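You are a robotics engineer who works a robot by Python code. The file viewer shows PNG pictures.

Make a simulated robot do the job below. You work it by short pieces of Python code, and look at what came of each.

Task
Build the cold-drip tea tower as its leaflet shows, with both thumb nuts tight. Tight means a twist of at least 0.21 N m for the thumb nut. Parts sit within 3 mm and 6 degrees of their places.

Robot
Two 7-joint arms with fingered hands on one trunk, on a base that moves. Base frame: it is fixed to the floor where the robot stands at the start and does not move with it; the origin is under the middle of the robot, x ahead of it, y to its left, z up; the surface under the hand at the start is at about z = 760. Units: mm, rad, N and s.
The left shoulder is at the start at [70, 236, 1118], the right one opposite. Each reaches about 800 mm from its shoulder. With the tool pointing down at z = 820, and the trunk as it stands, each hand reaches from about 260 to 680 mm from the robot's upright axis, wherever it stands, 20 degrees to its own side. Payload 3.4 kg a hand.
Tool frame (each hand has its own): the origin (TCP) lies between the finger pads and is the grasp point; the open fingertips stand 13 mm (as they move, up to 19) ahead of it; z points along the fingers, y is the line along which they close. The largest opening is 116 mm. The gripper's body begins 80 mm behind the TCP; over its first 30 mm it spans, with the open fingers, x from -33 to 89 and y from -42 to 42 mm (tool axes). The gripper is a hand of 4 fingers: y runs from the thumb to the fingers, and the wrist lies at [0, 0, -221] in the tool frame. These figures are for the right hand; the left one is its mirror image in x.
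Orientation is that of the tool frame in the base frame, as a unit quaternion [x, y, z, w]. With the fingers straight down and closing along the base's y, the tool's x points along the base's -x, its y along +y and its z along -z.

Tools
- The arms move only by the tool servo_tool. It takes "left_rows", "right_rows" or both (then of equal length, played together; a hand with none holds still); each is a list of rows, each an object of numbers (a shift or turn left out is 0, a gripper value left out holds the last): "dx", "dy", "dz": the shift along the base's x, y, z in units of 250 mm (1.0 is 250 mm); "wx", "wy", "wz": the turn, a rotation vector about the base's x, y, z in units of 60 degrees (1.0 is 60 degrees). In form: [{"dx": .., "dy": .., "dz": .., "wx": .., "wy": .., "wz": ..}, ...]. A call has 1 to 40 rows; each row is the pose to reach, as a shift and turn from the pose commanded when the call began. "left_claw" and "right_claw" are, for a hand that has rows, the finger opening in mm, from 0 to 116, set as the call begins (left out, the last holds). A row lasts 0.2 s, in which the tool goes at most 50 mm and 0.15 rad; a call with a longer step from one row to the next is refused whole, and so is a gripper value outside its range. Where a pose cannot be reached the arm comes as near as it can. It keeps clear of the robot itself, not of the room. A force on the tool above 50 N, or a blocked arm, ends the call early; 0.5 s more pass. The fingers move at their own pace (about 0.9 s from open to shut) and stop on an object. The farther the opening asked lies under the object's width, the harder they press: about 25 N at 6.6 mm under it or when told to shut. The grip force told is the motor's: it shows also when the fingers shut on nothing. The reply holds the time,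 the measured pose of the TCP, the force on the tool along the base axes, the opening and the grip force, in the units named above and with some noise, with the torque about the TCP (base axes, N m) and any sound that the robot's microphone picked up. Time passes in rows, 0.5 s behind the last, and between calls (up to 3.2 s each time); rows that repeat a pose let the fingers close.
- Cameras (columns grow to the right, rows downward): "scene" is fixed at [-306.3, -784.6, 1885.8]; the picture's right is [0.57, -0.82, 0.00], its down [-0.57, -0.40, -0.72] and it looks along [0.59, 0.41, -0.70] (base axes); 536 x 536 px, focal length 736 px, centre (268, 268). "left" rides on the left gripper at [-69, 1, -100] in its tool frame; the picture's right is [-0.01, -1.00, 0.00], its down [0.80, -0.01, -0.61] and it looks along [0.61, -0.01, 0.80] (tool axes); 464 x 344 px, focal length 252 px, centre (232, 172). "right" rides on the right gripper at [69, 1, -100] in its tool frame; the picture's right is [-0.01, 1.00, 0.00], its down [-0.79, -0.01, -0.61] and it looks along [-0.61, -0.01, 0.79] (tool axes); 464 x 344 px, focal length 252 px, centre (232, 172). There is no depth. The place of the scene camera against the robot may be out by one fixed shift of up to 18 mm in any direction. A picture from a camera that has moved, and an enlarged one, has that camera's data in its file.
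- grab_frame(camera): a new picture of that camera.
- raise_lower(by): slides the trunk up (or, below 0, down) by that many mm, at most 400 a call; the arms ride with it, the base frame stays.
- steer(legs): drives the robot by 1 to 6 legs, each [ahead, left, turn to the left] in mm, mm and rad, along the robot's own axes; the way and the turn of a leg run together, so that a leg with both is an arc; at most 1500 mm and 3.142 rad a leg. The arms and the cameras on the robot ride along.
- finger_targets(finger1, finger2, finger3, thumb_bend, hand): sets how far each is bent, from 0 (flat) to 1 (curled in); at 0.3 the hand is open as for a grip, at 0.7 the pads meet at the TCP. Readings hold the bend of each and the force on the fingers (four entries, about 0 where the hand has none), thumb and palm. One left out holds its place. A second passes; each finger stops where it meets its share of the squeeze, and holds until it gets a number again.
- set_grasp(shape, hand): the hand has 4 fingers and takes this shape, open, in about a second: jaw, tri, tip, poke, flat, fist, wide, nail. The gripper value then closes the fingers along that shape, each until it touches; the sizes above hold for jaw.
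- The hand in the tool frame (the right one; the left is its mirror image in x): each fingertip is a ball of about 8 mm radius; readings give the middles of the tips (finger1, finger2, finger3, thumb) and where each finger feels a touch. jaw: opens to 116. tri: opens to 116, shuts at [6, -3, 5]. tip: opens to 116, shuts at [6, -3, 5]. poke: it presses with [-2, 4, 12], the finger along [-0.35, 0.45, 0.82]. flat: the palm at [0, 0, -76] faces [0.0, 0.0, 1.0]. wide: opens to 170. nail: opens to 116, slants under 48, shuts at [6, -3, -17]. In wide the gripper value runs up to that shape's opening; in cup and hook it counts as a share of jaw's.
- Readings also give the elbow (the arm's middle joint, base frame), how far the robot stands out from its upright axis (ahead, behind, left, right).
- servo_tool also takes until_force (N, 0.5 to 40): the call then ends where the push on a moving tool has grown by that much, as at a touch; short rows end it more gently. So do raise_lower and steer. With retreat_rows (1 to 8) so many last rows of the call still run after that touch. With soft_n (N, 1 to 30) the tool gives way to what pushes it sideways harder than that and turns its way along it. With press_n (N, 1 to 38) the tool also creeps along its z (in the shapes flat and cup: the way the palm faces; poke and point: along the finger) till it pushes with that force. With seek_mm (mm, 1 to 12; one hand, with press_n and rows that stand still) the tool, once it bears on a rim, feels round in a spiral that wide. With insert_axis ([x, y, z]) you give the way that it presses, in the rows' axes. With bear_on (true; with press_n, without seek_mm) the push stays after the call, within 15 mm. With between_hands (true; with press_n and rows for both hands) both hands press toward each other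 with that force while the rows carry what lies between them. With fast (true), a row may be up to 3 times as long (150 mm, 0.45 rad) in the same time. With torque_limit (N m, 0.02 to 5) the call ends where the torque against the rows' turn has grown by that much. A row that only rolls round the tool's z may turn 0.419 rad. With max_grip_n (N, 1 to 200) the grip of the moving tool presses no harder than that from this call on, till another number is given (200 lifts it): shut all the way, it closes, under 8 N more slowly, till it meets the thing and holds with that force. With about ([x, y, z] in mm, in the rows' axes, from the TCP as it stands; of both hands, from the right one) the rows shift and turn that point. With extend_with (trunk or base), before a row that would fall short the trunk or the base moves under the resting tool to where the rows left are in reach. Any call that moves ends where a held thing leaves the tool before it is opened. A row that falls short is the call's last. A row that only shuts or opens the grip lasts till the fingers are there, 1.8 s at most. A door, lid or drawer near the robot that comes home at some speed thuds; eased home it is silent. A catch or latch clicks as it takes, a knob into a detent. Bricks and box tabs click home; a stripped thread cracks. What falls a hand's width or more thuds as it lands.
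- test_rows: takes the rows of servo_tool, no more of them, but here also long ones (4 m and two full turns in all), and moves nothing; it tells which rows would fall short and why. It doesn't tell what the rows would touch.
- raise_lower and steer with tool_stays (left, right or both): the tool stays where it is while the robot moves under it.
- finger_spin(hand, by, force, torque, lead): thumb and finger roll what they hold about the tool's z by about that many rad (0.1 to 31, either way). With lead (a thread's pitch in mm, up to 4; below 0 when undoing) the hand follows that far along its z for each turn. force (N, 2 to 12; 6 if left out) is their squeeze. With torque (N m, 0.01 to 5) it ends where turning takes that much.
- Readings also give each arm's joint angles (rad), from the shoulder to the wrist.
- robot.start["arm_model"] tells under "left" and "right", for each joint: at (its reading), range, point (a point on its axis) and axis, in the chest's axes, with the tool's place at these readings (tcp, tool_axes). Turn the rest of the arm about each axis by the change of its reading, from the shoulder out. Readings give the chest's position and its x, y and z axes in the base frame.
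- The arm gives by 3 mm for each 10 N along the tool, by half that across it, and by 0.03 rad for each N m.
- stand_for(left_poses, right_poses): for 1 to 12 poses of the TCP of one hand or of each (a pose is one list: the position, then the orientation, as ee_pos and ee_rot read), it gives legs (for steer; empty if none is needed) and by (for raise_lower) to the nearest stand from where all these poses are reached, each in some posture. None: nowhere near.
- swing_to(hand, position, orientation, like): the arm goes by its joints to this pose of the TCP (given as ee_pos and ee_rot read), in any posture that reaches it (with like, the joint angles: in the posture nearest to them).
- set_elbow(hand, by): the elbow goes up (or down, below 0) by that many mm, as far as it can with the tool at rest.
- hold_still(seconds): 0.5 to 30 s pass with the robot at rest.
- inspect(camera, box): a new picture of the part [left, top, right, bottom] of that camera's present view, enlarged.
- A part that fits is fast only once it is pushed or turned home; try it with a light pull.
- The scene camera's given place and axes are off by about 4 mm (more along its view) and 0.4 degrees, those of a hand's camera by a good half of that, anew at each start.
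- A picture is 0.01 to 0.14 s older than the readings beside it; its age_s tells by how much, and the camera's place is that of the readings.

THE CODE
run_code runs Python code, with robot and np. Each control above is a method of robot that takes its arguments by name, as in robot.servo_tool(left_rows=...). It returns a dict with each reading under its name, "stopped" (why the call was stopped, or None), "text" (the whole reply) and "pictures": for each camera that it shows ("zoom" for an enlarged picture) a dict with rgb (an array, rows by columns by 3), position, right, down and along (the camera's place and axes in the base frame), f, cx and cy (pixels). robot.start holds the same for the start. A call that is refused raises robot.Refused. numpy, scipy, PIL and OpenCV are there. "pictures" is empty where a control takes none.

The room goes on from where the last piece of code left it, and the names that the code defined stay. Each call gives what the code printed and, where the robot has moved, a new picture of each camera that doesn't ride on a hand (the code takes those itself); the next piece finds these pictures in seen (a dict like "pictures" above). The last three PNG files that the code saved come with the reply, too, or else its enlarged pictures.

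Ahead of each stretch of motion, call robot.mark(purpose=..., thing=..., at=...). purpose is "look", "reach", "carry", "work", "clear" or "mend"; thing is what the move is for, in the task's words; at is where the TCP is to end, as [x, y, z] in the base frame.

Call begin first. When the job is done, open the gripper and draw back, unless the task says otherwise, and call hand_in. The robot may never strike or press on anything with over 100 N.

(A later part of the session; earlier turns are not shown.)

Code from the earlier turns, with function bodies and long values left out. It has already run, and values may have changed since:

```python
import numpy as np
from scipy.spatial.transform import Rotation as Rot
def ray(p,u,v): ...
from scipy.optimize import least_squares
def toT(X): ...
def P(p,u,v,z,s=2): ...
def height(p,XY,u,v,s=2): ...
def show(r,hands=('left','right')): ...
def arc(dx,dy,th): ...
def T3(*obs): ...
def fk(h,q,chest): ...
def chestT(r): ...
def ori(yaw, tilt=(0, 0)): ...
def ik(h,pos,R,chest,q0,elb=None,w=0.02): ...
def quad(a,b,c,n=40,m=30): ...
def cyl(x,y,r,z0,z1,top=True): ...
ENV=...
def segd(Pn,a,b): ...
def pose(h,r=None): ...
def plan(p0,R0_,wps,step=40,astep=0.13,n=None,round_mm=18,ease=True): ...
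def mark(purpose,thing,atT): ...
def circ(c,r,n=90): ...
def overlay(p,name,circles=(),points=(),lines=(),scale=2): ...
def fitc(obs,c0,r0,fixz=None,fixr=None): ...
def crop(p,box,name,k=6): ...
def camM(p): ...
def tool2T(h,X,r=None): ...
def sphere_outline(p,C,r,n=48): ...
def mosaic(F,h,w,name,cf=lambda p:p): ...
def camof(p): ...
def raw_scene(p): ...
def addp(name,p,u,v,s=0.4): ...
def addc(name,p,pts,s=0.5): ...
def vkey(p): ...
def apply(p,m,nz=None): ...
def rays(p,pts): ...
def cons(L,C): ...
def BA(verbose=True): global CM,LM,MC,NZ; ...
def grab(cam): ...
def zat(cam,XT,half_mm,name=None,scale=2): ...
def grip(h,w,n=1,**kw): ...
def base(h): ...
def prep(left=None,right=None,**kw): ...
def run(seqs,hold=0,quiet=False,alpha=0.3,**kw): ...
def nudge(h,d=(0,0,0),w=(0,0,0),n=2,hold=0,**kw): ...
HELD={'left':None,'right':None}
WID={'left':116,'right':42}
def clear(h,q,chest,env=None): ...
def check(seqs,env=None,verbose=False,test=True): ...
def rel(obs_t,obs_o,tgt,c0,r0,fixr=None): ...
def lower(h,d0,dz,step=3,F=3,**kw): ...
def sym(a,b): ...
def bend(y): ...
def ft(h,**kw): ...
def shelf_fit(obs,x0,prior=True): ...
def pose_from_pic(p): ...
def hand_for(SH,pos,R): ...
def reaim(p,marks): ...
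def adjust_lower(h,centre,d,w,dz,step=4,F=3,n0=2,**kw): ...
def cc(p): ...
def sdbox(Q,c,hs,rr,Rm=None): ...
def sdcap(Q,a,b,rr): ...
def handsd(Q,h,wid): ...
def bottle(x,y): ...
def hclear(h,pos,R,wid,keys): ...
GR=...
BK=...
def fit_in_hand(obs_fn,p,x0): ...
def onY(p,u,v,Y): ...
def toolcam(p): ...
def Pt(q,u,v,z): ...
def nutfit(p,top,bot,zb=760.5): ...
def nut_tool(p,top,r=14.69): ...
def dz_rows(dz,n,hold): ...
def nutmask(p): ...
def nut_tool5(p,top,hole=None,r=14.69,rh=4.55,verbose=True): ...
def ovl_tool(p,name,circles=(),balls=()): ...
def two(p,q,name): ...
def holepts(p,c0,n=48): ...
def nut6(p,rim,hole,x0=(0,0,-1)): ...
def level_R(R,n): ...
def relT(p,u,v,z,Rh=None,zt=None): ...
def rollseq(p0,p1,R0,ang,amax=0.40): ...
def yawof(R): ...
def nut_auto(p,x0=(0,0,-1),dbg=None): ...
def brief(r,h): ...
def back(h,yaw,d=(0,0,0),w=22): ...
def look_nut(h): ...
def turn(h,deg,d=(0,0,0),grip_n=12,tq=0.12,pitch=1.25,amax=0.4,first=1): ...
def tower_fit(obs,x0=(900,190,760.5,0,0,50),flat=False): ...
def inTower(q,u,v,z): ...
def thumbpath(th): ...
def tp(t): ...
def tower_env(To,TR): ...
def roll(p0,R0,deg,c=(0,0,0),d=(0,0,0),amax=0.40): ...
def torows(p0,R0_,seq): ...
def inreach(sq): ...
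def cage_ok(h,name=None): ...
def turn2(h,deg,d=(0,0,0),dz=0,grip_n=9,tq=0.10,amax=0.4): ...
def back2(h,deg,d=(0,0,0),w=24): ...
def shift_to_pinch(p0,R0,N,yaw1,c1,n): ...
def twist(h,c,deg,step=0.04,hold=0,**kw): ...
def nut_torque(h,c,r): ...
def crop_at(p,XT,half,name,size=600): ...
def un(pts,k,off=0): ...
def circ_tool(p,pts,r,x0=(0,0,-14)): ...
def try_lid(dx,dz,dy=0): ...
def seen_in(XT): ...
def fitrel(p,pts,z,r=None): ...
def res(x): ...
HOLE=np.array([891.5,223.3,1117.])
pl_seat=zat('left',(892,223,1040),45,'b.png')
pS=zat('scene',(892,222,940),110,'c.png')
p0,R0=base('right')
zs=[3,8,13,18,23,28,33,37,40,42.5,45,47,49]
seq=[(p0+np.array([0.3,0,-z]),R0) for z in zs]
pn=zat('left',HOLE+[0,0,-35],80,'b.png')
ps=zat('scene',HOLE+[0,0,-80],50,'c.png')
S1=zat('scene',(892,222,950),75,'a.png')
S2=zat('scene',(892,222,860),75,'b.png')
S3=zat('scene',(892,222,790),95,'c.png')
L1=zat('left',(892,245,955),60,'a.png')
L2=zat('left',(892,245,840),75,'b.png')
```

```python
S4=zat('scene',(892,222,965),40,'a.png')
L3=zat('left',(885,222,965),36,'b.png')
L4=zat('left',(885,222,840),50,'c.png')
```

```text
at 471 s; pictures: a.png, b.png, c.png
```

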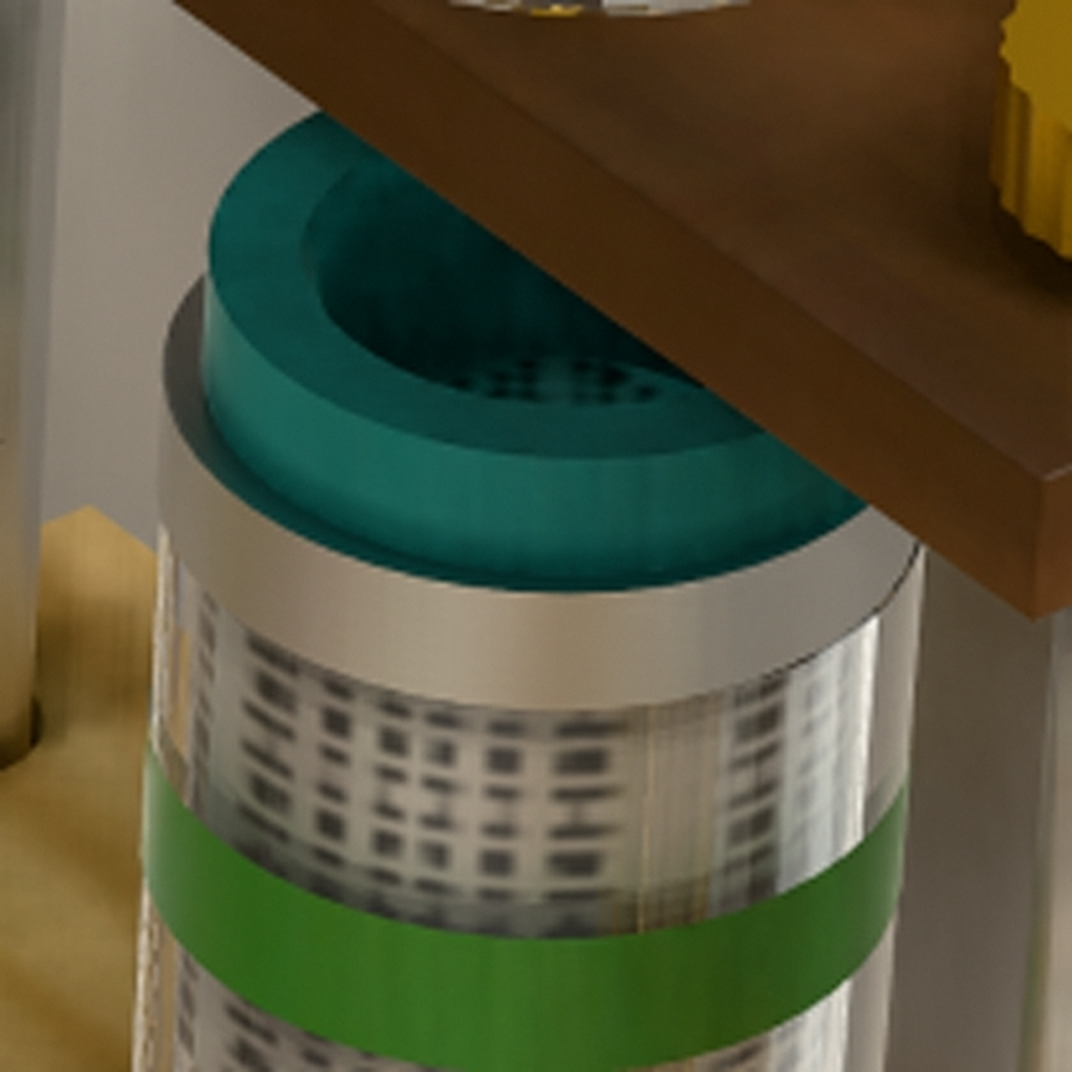

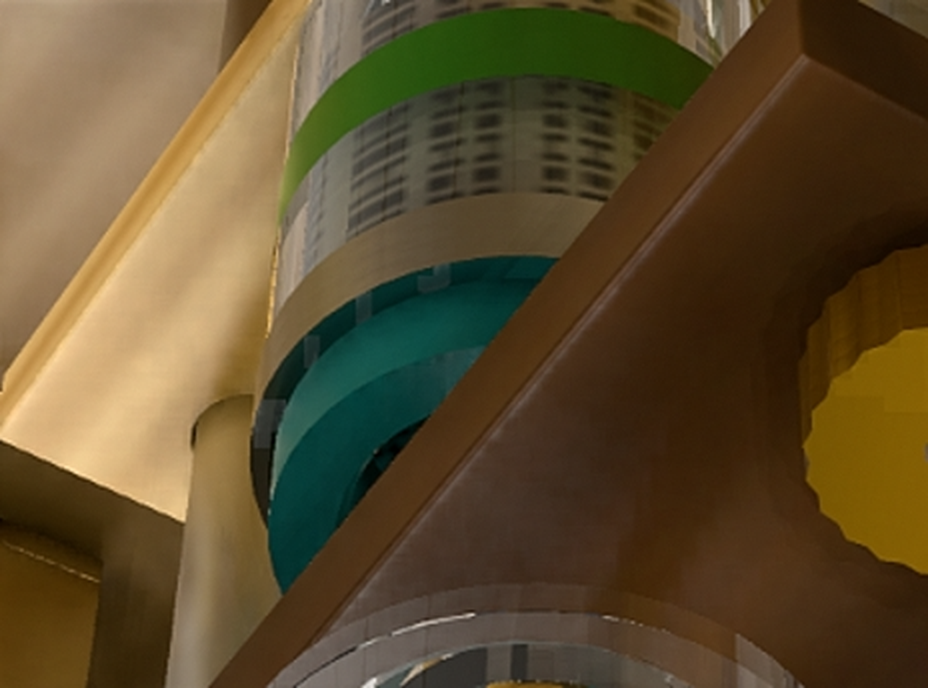

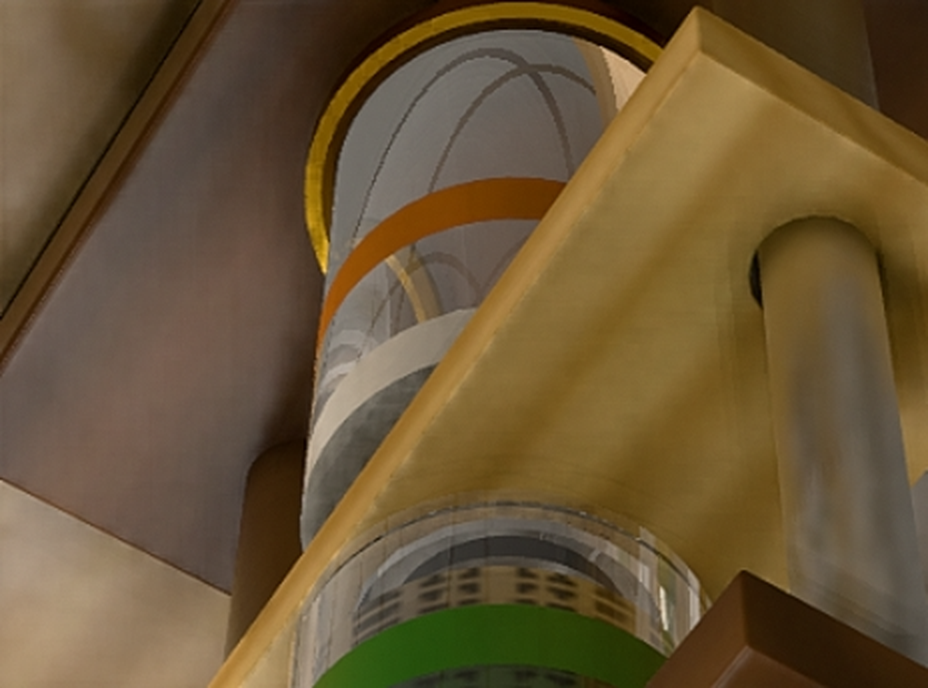

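```python
pics={'S1':S1,'S2':S2,'S3':S3,'S4':S4,'pS':pS,'ps':ps,'L1':L1,'L2':L2,'L3':L3,'L4':L4,'pn':pn,'seat':pl_seat}
CC={k:cc(v) for k,v in pics.items()}
def rayT(k,u,v):
    o,d=ray(CC[k],u/2,v/2); d=toT(d); return toT(o),d/np.linalg.norm(d)
sil=[ # post(+1 left,-1 right), section, picture, u, v, side
 (1,0,'S1',197,150),(1,0,'S1',293,150),(1,0,'S1',181,520),(1,0,'S1',278,520),(-1,0,'S1',815,520),(-1,0,'S1',923,520),(-1,0,'S1',780,990),(-1,0,'S1',883,990),
 (1,1,'S2',170,300),(1,1,'S2',162,560),(1,1,'S2',305,420),(1,1,'S2',300,580),(-1,1,'S2',789,720),(-1,1,'S2',941,700),(-1,1,'S2',762,1050),(-1,1,'S2',908,1050),
 (-1,1,'S3',762,340),(-1,1,'S3',882,330),(-1,1,'S3',731,740),(-1,1,'S3',848,740),
 (1,0,'L1',578,60),(1,0,'L1',660,60),(1,0,'L1',592,220),(1,0,'L1',680,220),(-1,0,'L1',199,510),(-1,0,'L1',186,650),
 (1,1,'L2',544,70),(1,1,'L2',632,70),(1,1,'L2',548,180),(1,1,'L2',655,235),(-1,1,'L2',243,500),(-1,1,'L2',234,590),(1,0,'L2',581,350),(1,0,'L2',660,350),(1,0,'L2',600,555),(1,0,'L2',690,580)]
studs=[(-1,'S1',899,194),(-1,'ps',1031,857),(1,'L1',671,505),(1,'pn',630,40),(-1,'pn',341,343)]
circ={
 'teal':([('S4',p) for p in [(209,245),(230,185),(275,138),(320,112),(228,310),(290,380),(380,428),(480,453),(590,459),(680,451),(760,432)]]+[('L3',p) for p in [(268,520),(280,470),(320,412),(370,377),(430,354),(478,346),(273,565),(283,595)]],982.5,26),
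 'basket':([('S4',p) for p in [(163,365),(175,315),(200,278),(180,430),(240,500),(340,557),(450,585),(560,592),(680,580),(780,550),(865,507)]]+[('L3',p) for p in [(251,450),(262,392),(300,338),(360,293),(430,266),(500,256),(555,258),(256,495)]],972,28),
 'green':([('S4',p) for p in [(150,750),(200,825),(300,890),(420,928),(560,939),(700,925),(810,880),(880,820),(908,780)]]+[('L3',p) for p in [(283,225),(320,160),(380,113),(450,85),(530,75),(610,84),(680,110)]],945,28),
 'orange':([('S2',p) for p in [(352,685),(400,722),(470,745),(560,753),(640,742),(710,712),(747,665)]]+[('L4',p) for p in [(322,330),(345,295),(390,256),(450,228),(510,218),(540,219)]],840,29),
 'funnel':([('S2',p) for p in [(340,415),(348,380),(365,465),(420,510),(490,537),(560,545),(605,543)]]+[('L4',p) for p in [(303,490),(315,462),(350,412),(400,377),(435,365),(302,540)]],875,29),
 'basering':([('S3',p) for p in [(735,535),(728,570),(700,608),(650,637),(560,653),(500,650),(440,632),(718,490)]]+[('L4',p) for p in [(305,195),(315,130),(345,82),(400,35),(470,7),(530,2),(600,15),(660,50),(312,245)]],790,33)}
rect={'light':([((-1,1),'S1',7,555),((1,1),'S1',303,432),((1,-1),'S1',1063,990),((-1,-1),'S2',805,622),((-1,1),'L2',541,205),((1,1),'L2',793,358),((-1,-1),'L1',82,497)],912),
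      'dark':([((-1,-1),'S1',815,418),((1,-1),'pS',961,327),((-1,1),'pS',199,37),((-1,1),'L1',566,275),((1,1),'L1',893,442),((-1,-1),'seat',12,540)],1026.6)}
H0=np.array([892.4,222.4])
def cam(k,u,v,x):
    o,d=rayT(k,u,v); c=x[0:6] if pics[k]['cam']=='scene' else x[6:12]
    Rr=Rot.from_rotvec(c[3:]*1e-3); piv=np.array([*H0,930.])
    return piv+Rr.apply(o-piv)+c[:3],Rr.apply(d)
def resid(x,det=False):
    e=[];g={}
    hd,r0,r1,zs=x[12:16]
    for s_,sec,k,u,v in sil:
        o,d=cam(k,u,v,x); c=H0+[0,s_*hd]; n=np.array([-d[1],d[0]])/np.hypot(*d[:2]); e.append(abs((c-o[:2])@n)-(r0,r1)[sec])
    for s_,k,u,v in studs:
        o,d=cam(k,u,v,x); w=np.array([H0[0],H0[1]+s_*hd,zs])-o; e+=list(w-d*(w@d))
    i=16
    for nme,(pts,z0,rr) in circ.items():
        cx,cy,z,r_=x[i:i+4]; i+=4
        for k,(u,v) in pts:
            o,d=cam(k,u,v,x); X=o+d*(z-o[2])/d[2]; w=X[:2]-H0-[cx,cy]; wn=w/np.linalg.norm(w); dh=d[:2]/np.hypot(*d[:2])
            sc=1/np.sqrt((wn@dh)**2/d[2]**2+1-(wn@dh)**2); e.append((np.linalg.norm(w)-r_)*sc)
    for nme,(pts,z0) in rect.items():
        cx,cy,z,a,b,yw=x[i:i+6]; i+=6
        for (sx,sy),k,u,v in pts:
            o,d=cam(k,u,v,x); c_,s_=np.cos(yw*1e-3),np.sin(yw*1e-3); w=np.array([H0[0]+cx+c_*sx*a-s_*sy*b,H0[1]+cy+s_*sx*a+c_*sy*b,z])-o; e+=list(w-d*(w@d))
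    return np.r_[e,x[0:3]*0.03,x[3:6]*0.03,x[6:9]*0.03,x[9:12]*0.03,(zs-1040)*0.05]
x0=np.r_[np.zeros(12),67.4,7,10,1040,np.concatenate([[0,0,z,r_] for _,z,r_ in circ.values()]),np.concatenate([[0,0,z,26,92,0] for _,z in rect.values()])]
s=least_squares(resid,x0,loss='soft_l1',f_scale=0.3); x=s.x
print('rms',np.sqrt(np.mean(s.fun**2)).round(2),'max',np.abs(s.fun).max().round(2)); print(x[:16].round(2))
cov=np.linalg.inv(s.jac.T@s.jac)*np.mean(s.fun**2); sd=np.sqrt(np.diag(cov))
i=16
for n in circ: print(n,np.round(x[i:i+4],2).tolist(),'off %.2f'%np.hypot(*x[i:i+2]),np.round(sd[i:i+4],2).tolist()); i+=4
for n in rect: print(n,np.round(x[i:i+6],2).tolist(),'off %.2f'%np.hypot(*x[i:i+2])); i+=6
```

```text
rms 0.19 max 0.76
[   2.3    0.7   -2.2    1.1    1.    -0.8    0.7   -2.2    0.1   -3.7    0.2    0.1   68.1    6.9    9.9 1040.7]
teal [-0.07, -1.71, 989.6, 25.69] off 1.71 [0.25, 0.13, 3.14, 0.21]
basket [-0.89, -1.28, 979.7, 27.61] off 1.56 [0.22, 0.13, 3.15, 0.2]
green [0.17, -1.33, 949.66, 28.06] off 1.34 [0.15, 0.13, 3.2, 0.19]
orange [-0.24, -0.93, 848.38, 29.36] off 0.96 [0.18, 0.19, 3.39, 0.22]
funnel [0.24, -0.7, 883.37, 29.26] off 0.74 [0.51, 0.19, 3.32, 0.45]
basering [-0.29, -0.3, 791.47, 33.82] off 0.42 [0.13, 0.19, 3.51, 0.18]
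light [0.05, 0.05, 911.44, 27.58, 84.53, 6.46] off 0.08
dark [0.61, -0.48, 1025.97, 27.42, 84.55, 2.86] off 0.78
at 471 s; pictures: none, as the robot has not moved
```

```python
def nearz(k,u,v,c,r_):
    o,d=cam(k,u,v,x); C=H0+np.array(c); a=d[:2]@d[:2]; b=2*d[:2]@(o[:2]-C); c0=(o[:2]-C)@(o[:2]-C)-r_**2
    t=(-b-np.sqrt(b*b-4*a*c0))/(2*a); return round(float(o[2]+t*d[2]),1)
g=(0.17,-1.33)
print('green glass bottom',nearz('S2',570,360,g,28),nearz('S2',570,365,g,28),nearz('L2',405,505,g,28),nearz('L2',405,497,g,28))
print('basket flange bottom',nearz('S4',560,710,(-.9,-1.3),27.6),nearz('L3',520,193,(-.9,-1.3),27.6))
print('ring flange bottom',nearz('S4',560,578,(0,-1.7),25.7),nearz('S4',240,460,(0,-1.7),25.7),nearz('L3',500,279,(0,-1.7),25.7),nearz('L3',380,308,(0,-1.7),25.7))
print('funnel flange bottom',nearz('S2',560,615,(0.2,-.7),29.3),nearz('L4',440,316,(0.2,-.7),29.3))
Z1=zat('scene',(878,205,912),25,'a.png')
Z2=zat('left',(877,246,912),25,'b.png')
Z3=zat('scene',(875,215,975),22,'c.png')
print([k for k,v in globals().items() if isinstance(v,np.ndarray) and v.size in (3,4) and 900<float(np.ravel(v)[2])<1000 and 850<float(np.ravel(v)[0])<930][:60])
```

```text
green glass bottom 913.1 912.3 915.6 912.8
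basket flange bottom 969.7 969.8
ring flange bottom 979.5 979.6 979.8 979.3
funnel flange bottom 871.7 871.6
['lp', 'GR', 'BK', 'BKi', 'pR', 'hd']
at 471 s; pictures: a.png, b.png, c.png
```

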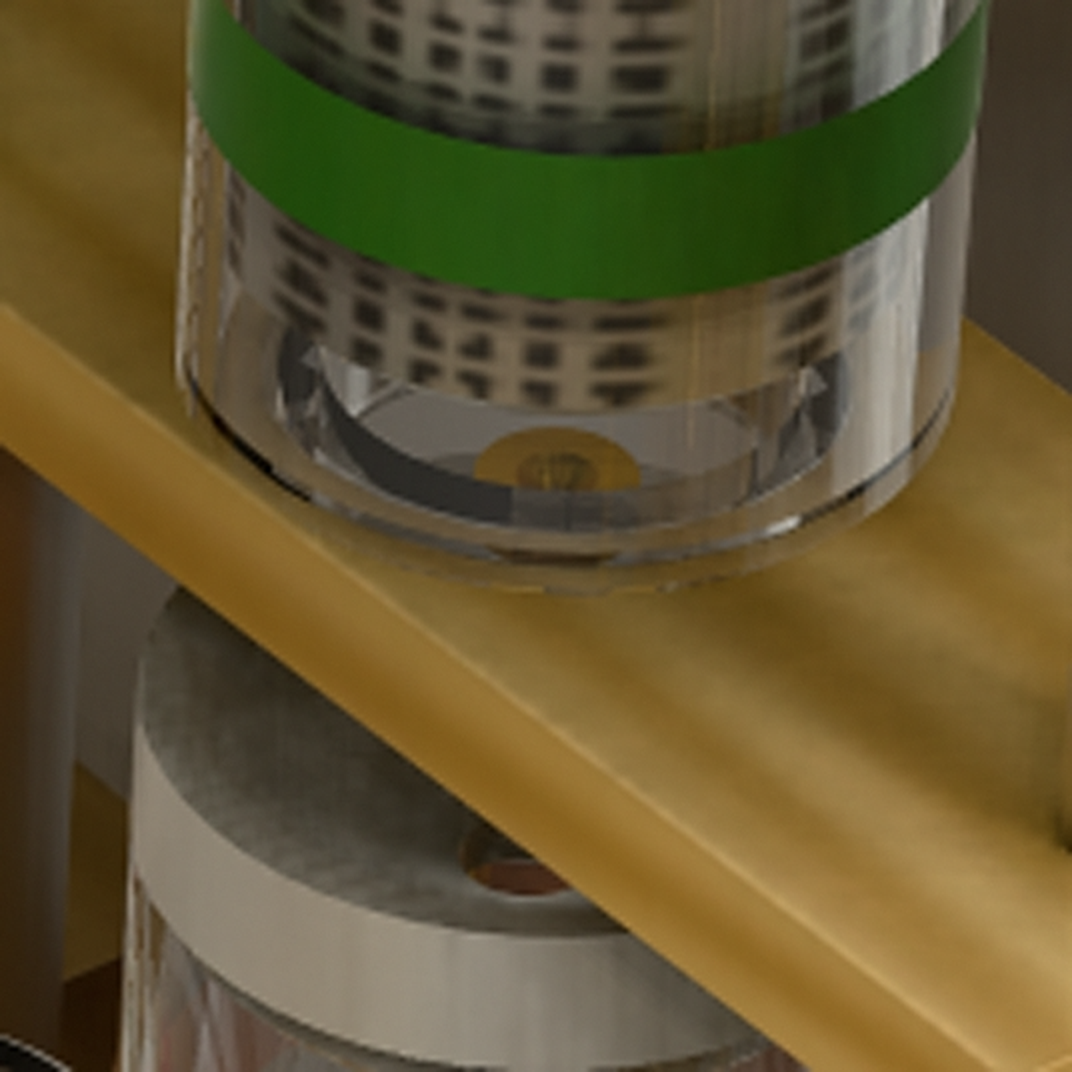

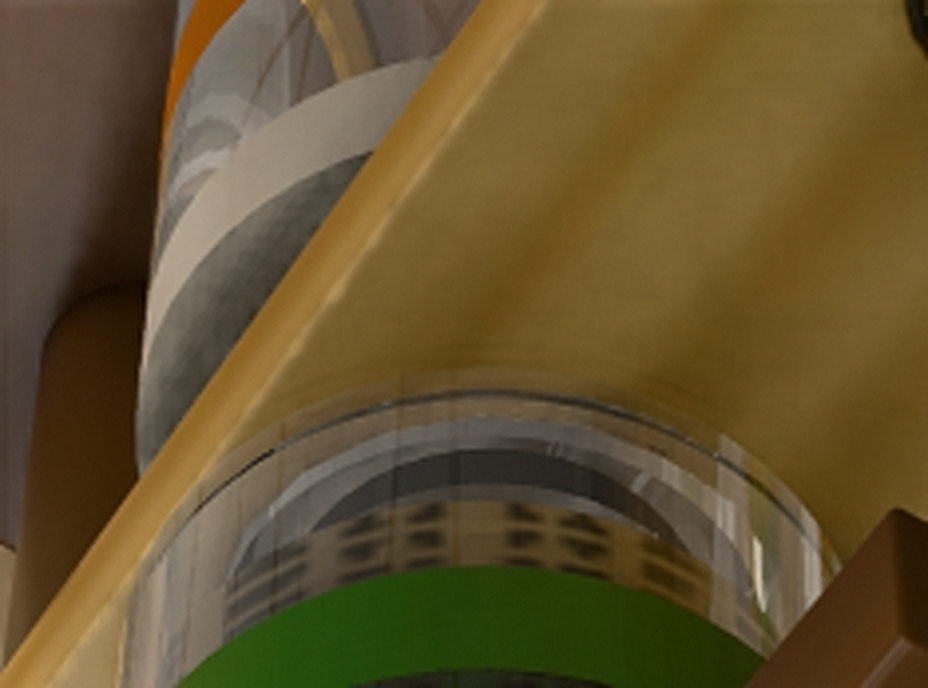

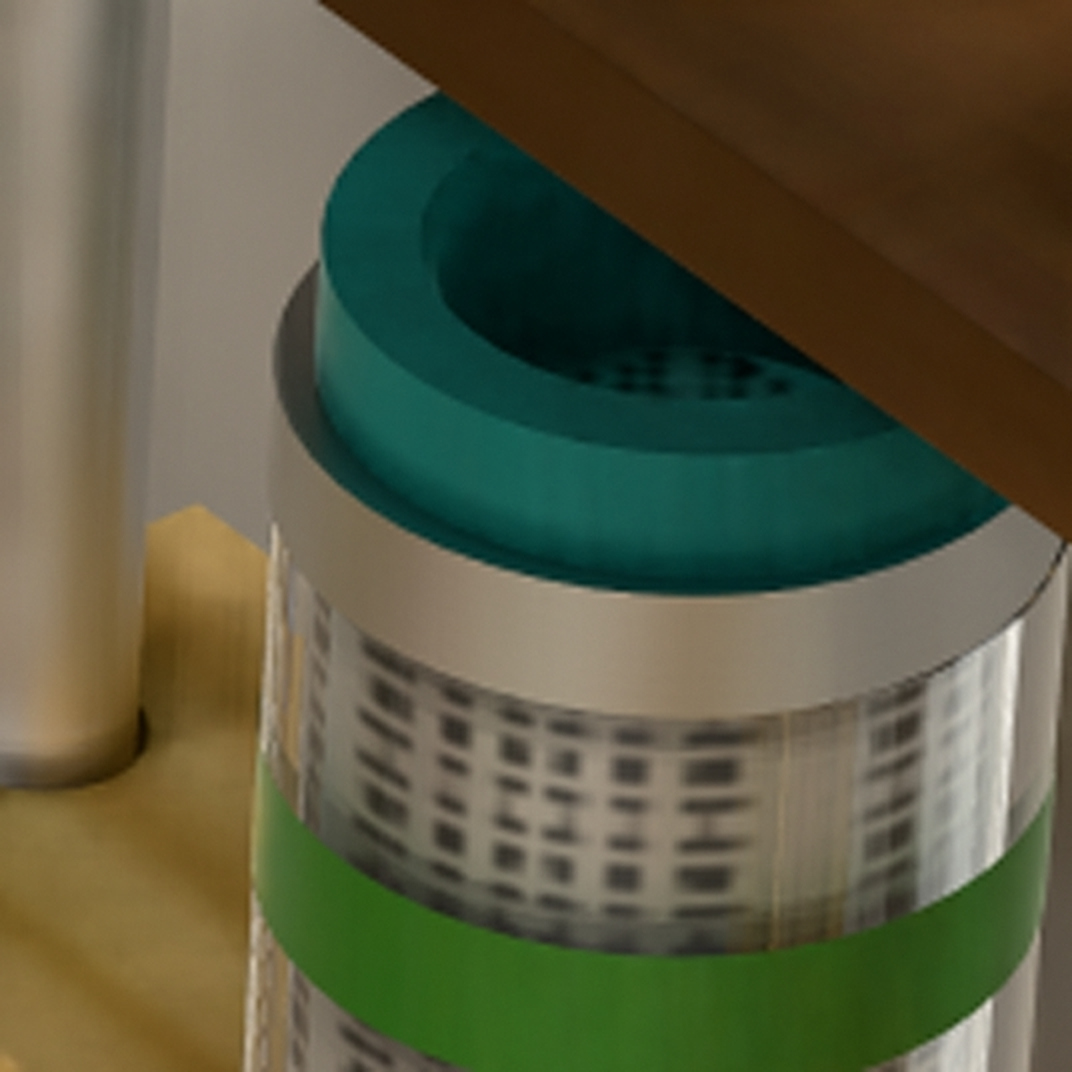

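```python
print(GR,BK)
HELD['right']=[]; WID['right']=36
ENV['head']=np.array([[892+9*np.cos(a),223.5+9*np.sin(a),z] for a in np.linspace(0,2*np.pi,12,endpoint=False) for z in (1120,1128,1135)])
env={k:v for k,v in ENV.items() if k!='needle'}
p0,R0=base('right')
RW=np.array([740,40,1185.])
sq=prep(right=[(p0+[0,0,45],None),(RW,ori(50))],round_mm=8)
sq['right']=[(p0+[0,0,0.5],R0),(p0+[0,0,1.5],R0)]+sq['right']
check(sq,env=env); print([np.round(p).tolist() for p,R in sq['right']])
```

```text
[892.6 219.8 970.7  27.8] [892.1 220.1 980.2  28. ]
right 11 rows; min clear [((4, 'f-19-1', 'blue'), 0, np.float64(0.0)), ((4, 'f-191', 'blue'), 1, np.float64(0.0)), ((9, 'f-19-1', 'head'), 2, np.float64(0.0))] max err 0.0 end q [107.  55. -84. 119. -72. 102. 107.] elbow [ 598. -220. 1334.]
test: ['every row is in reach']
[[877.0, 218.0, 1134.0], [877.0, 218.0, 1135.0], [877.0, 218.0, 1151.0], [871.0, 211.0, 1178.0], [850.0, 182.0, 1180.0], [828.0, 154.0, 1181.0], [806.0, 125.0, 1182.0], [784.0, 97.0, 1183.0], [762.0, 68.0, 1184.0], [747.0, 49.0, 1185.0], [740.0, 40.0, 1185.0]]
at 471 s; pictures: scene
```

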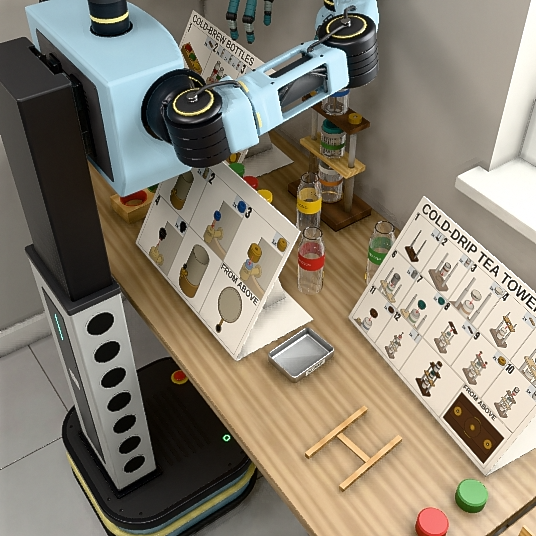

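```python
mark('clear','brass needle',RW)
r=run(sq,right_claw=50)
p=grab('left'); q=grab('right'); two(p,q,'c.png')
pn=zat('left',HOLE+[0,0,-40],75,'a.png')
pq=zat('right',HOLE+[0,0,-40],75,'b.png')
```

```text
t 474.8 stopped None
right T [ 738.5   36.8 1184.6] yaw 50.3 tilt(mrad) [-5.1  3.7] F [-0.2 -0.7  0.3] Tq(Nmm) [-30.5 -32.7   0. ] w 49.2 gf 0.1
   elbow [ 595.6 -221.6 1331.7] q(deg) [105.6  55.6 -83.1 119.3 -72.  102.6 106.2] ff [0.0, 0.0, 0.1, 0.0, 0.1, 0.0]
robot T [350.1 222.3] hd 0.29 chest [ 356.2  221.8 1281.5]
  >> right joints allow a turn about the tool's z of: [1.222, -4.887]
at 475 s; pictures: scene, c.png, a.png, b.png
```

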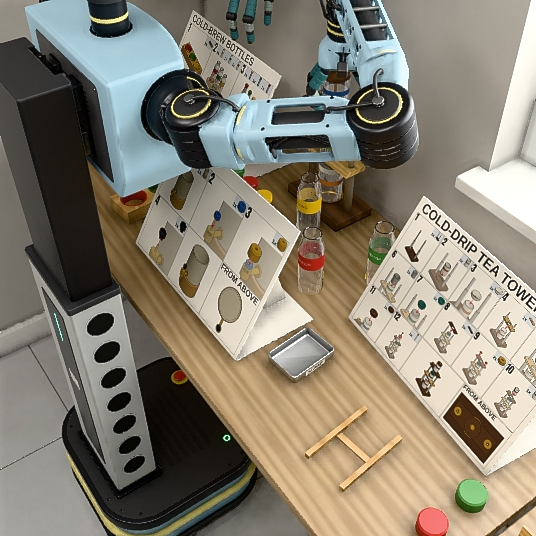

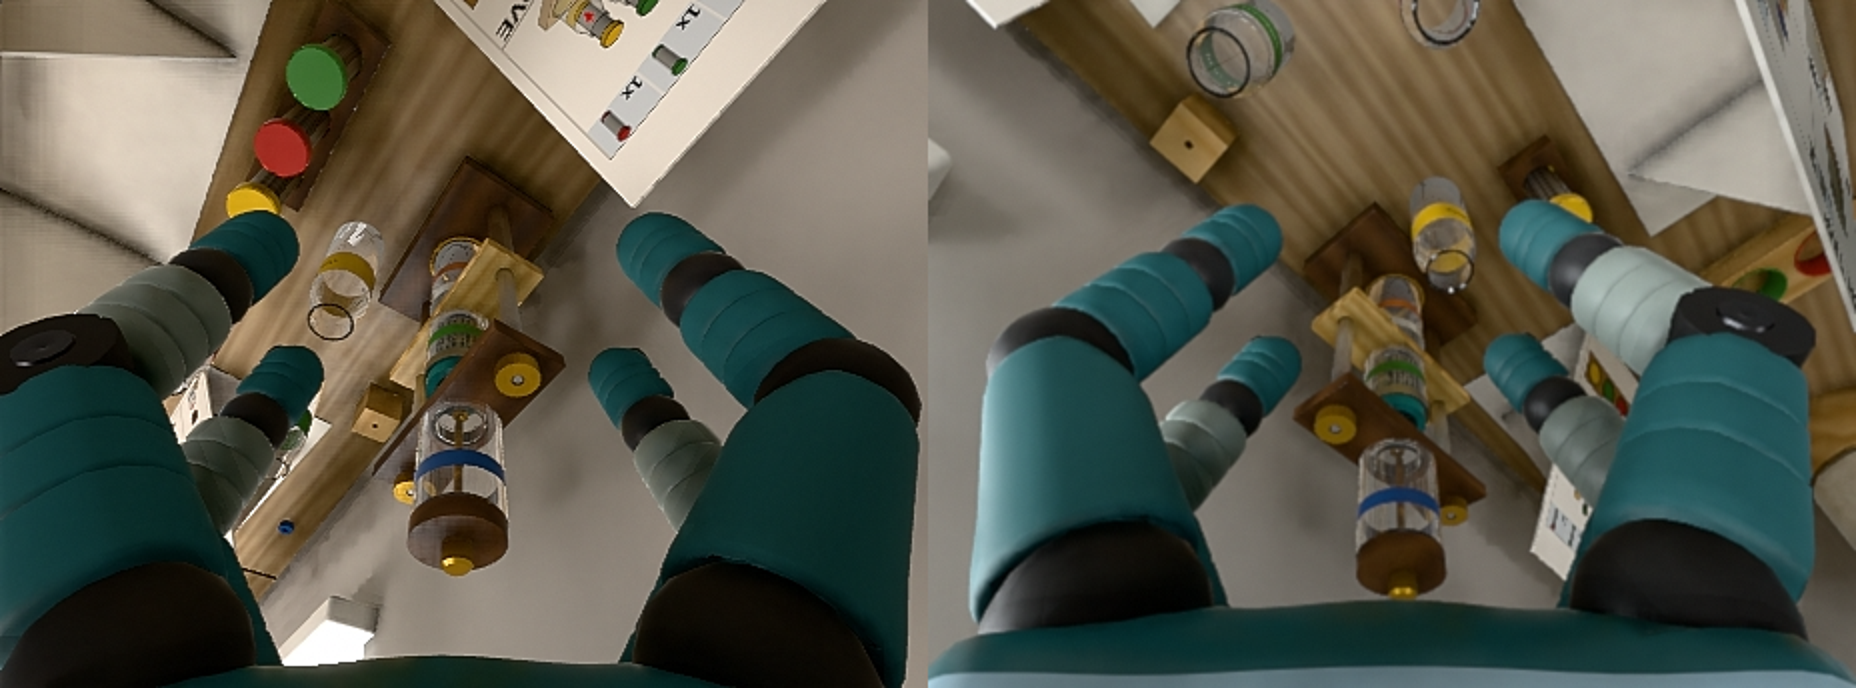

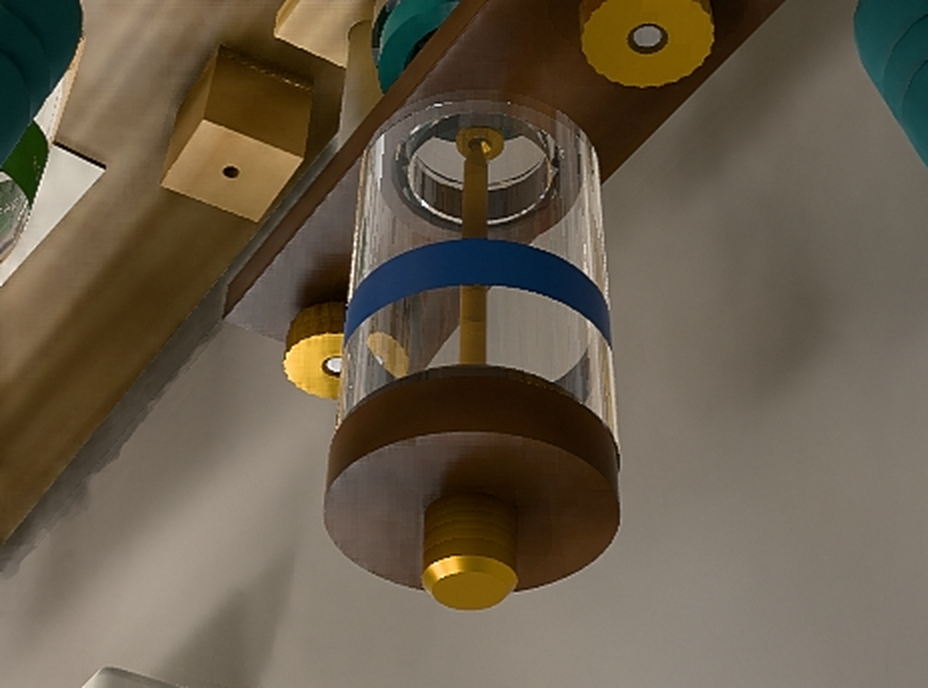

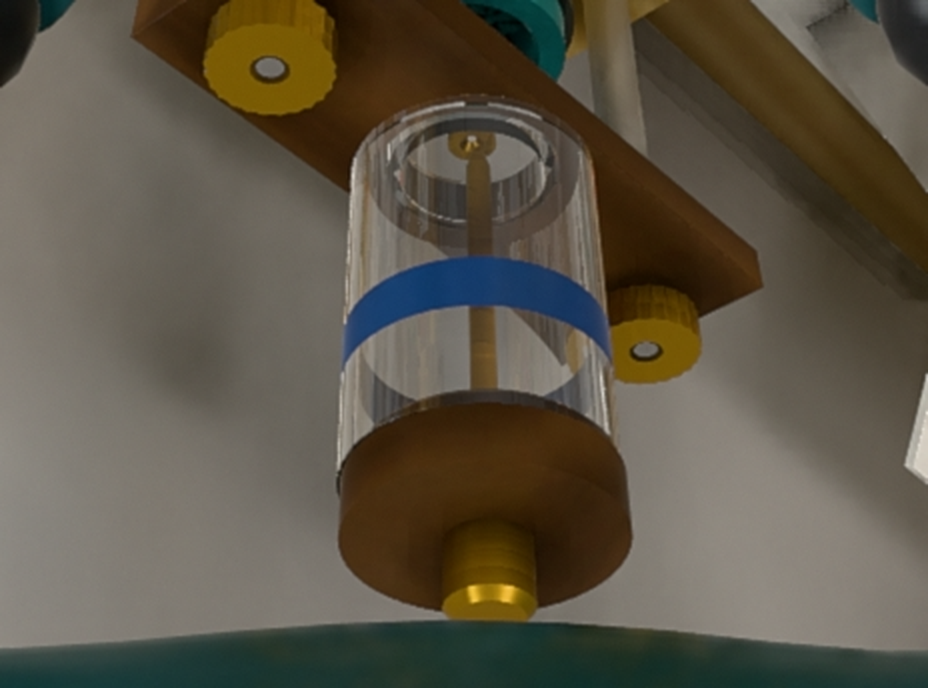

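```python
LH=zat('left',HOLE+[0,0,5],28,'a.png')
RH=zat('right',HOLE+[0,0,0],28,'b.png')
La=zat('left',(892,223,1022),18,None); Ra=zat('right',(892,223,1022),18,None)
two(La,Ra,'c.png')
```

```text
at 475 s; pictures: a.png, b.png, c.png
```

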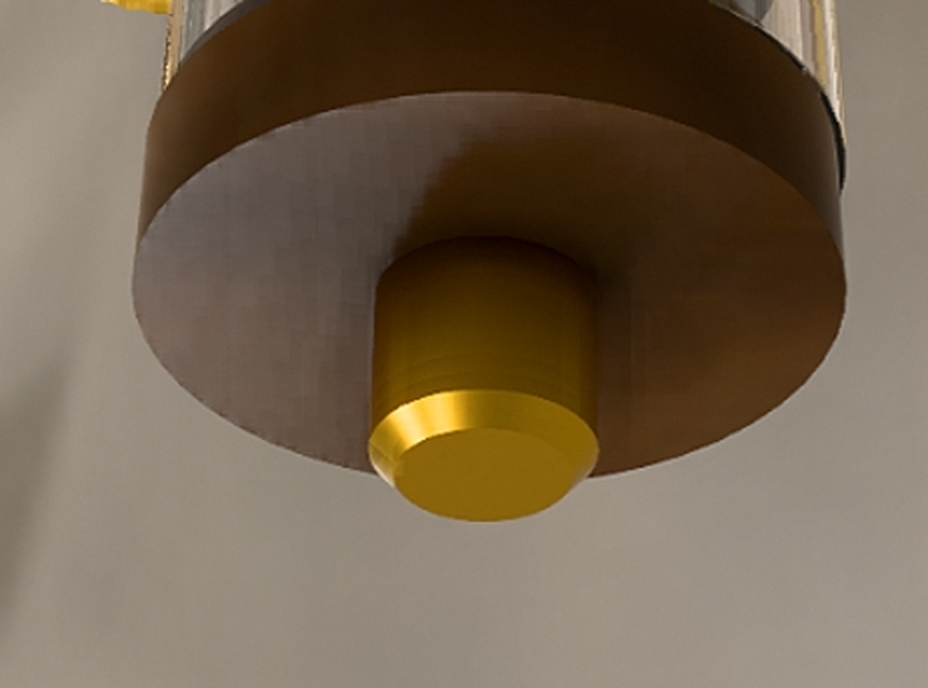

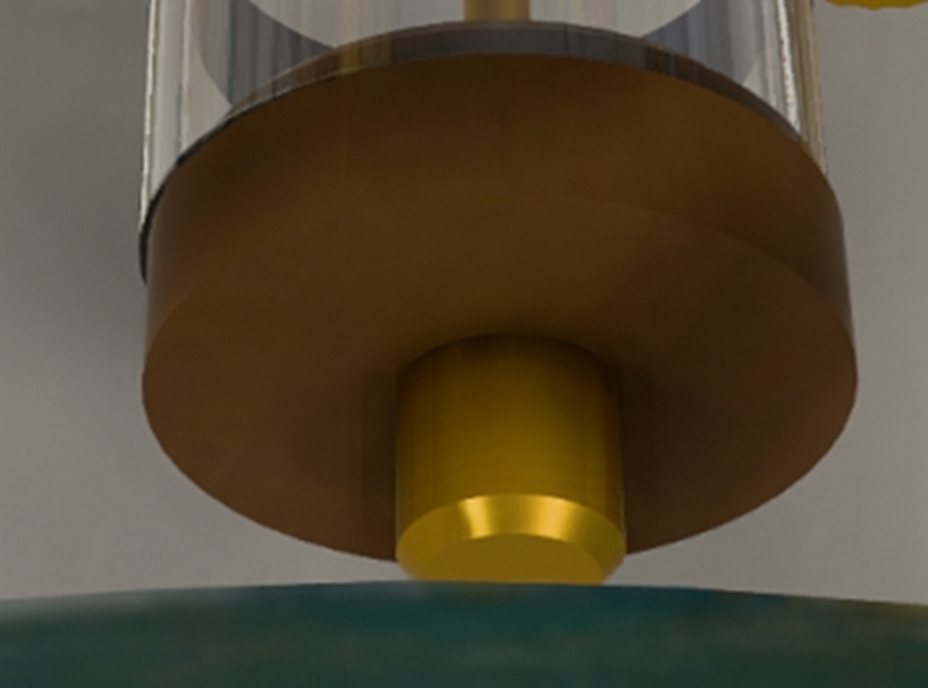

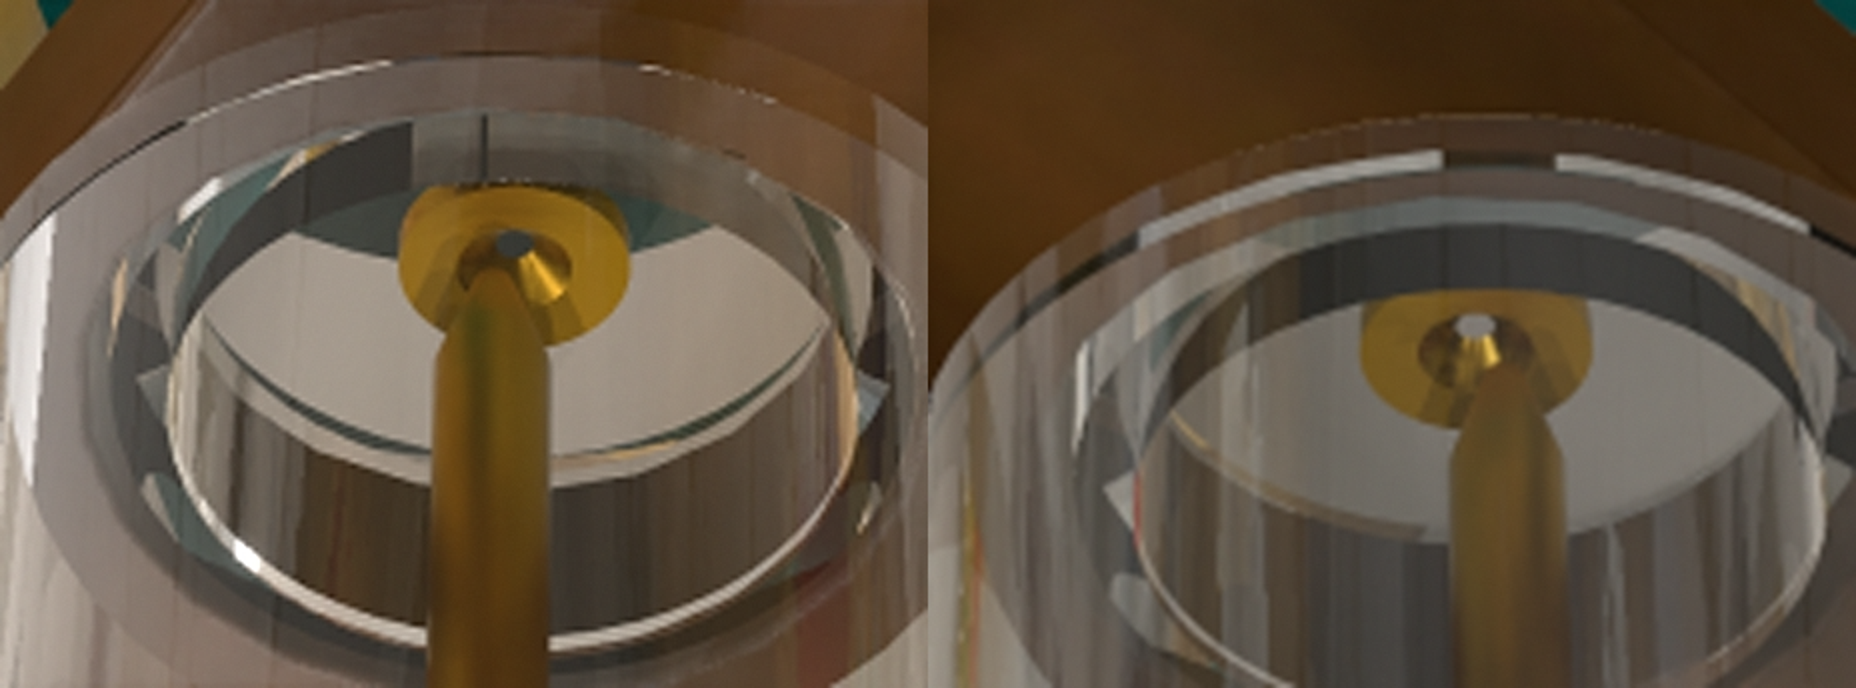

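```python
sl,e1=T3((cc(pn),648,36),(cc(pq),646,350)); sr,e2=T3((cc(pn),335,365),(cc(pq),269,68)); mid=(sl+sr)/2
print('studs',sl.round(1),sr.round(1),e1,e2,'mid',mid.round(2))
lid=fitc([(cc(LH),[(132,285),(846,290),(480,92),(250,150),(730,150),(200,400),(780,400),(350,467),(610,474)]),(cc(RH),[(142,380),(857,375),(500,196),(230,260),(770,255),(220,503),(780,498),(380,558),(640,551)])],(892,223,1118),29)
hdc=fitc([(cc(LH),[(369,450),(600,450),(484,390),(410,403),(558,403)]),(cc(RH),[(396,553),(627,553),(512,494),(440,507),(585,507)])],(892,223,1131),9)
bl=fitc([(cc(pn),[(346,340),(400,301),(478,285),(555,302),(609,345)]),(cc(pq),[(344,366),(400,321),(477,305),(555,322),(610,365)])],(892,223,1085),29)
tp,e=T3((cc(La),491,268),(cc(Ra),578,362)); st,e3=T3((cc(La),514,265),(cc(Ra),548,350))
for n,v in (('lid',lid),('head',hdc),('blue',bl),('tip',tp),('seat',st)): print(n,np.round(v[:3]-[mid[0],mid[1],0],2).tolist(),'off %.2f'%np.hypot(*(v[:2]-mid[:2])))
print('head bottom',height(cc(LH),hdc[:2]+9*(toT(cc(LH)['position'])[:2]-hdc[:2])/np.linalg.norm(toT(cc(LH)['position'])[:2]-hdc[:2]),487,236)[2].round(1))
```

```text
studs [ 891.5  294.3 1041.3] [ 891.6  157.6 1041. ] [0.2 0.2] [0.4 0.4] mid [ 891.5  226.  1041.1]
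circle [890.94, 226.95, 1118.81, 28.81] rms 0.41
circle [890.46, 227.3, 1131.78, 9.04] rms 0.06
circle [892.07, 226.31, 1085.15, 29.39] rms 0.28
lid [-0.59, 0.99, 1118.81] off 1.15
head [-1.07, 1.34, 1131.78] off 1.72
blue [0.53, 0.35, 1085.15] off 0.64
tip [-1.1, 1.1, 1018.74] off 1.56
seat [0.54, 0.69, 1017.31] off 0.88
head bottom 1118.9
at 475 s; pictures: none, as the robot has not moved
```

Request:
hand_in()

```text
Handed in.
```

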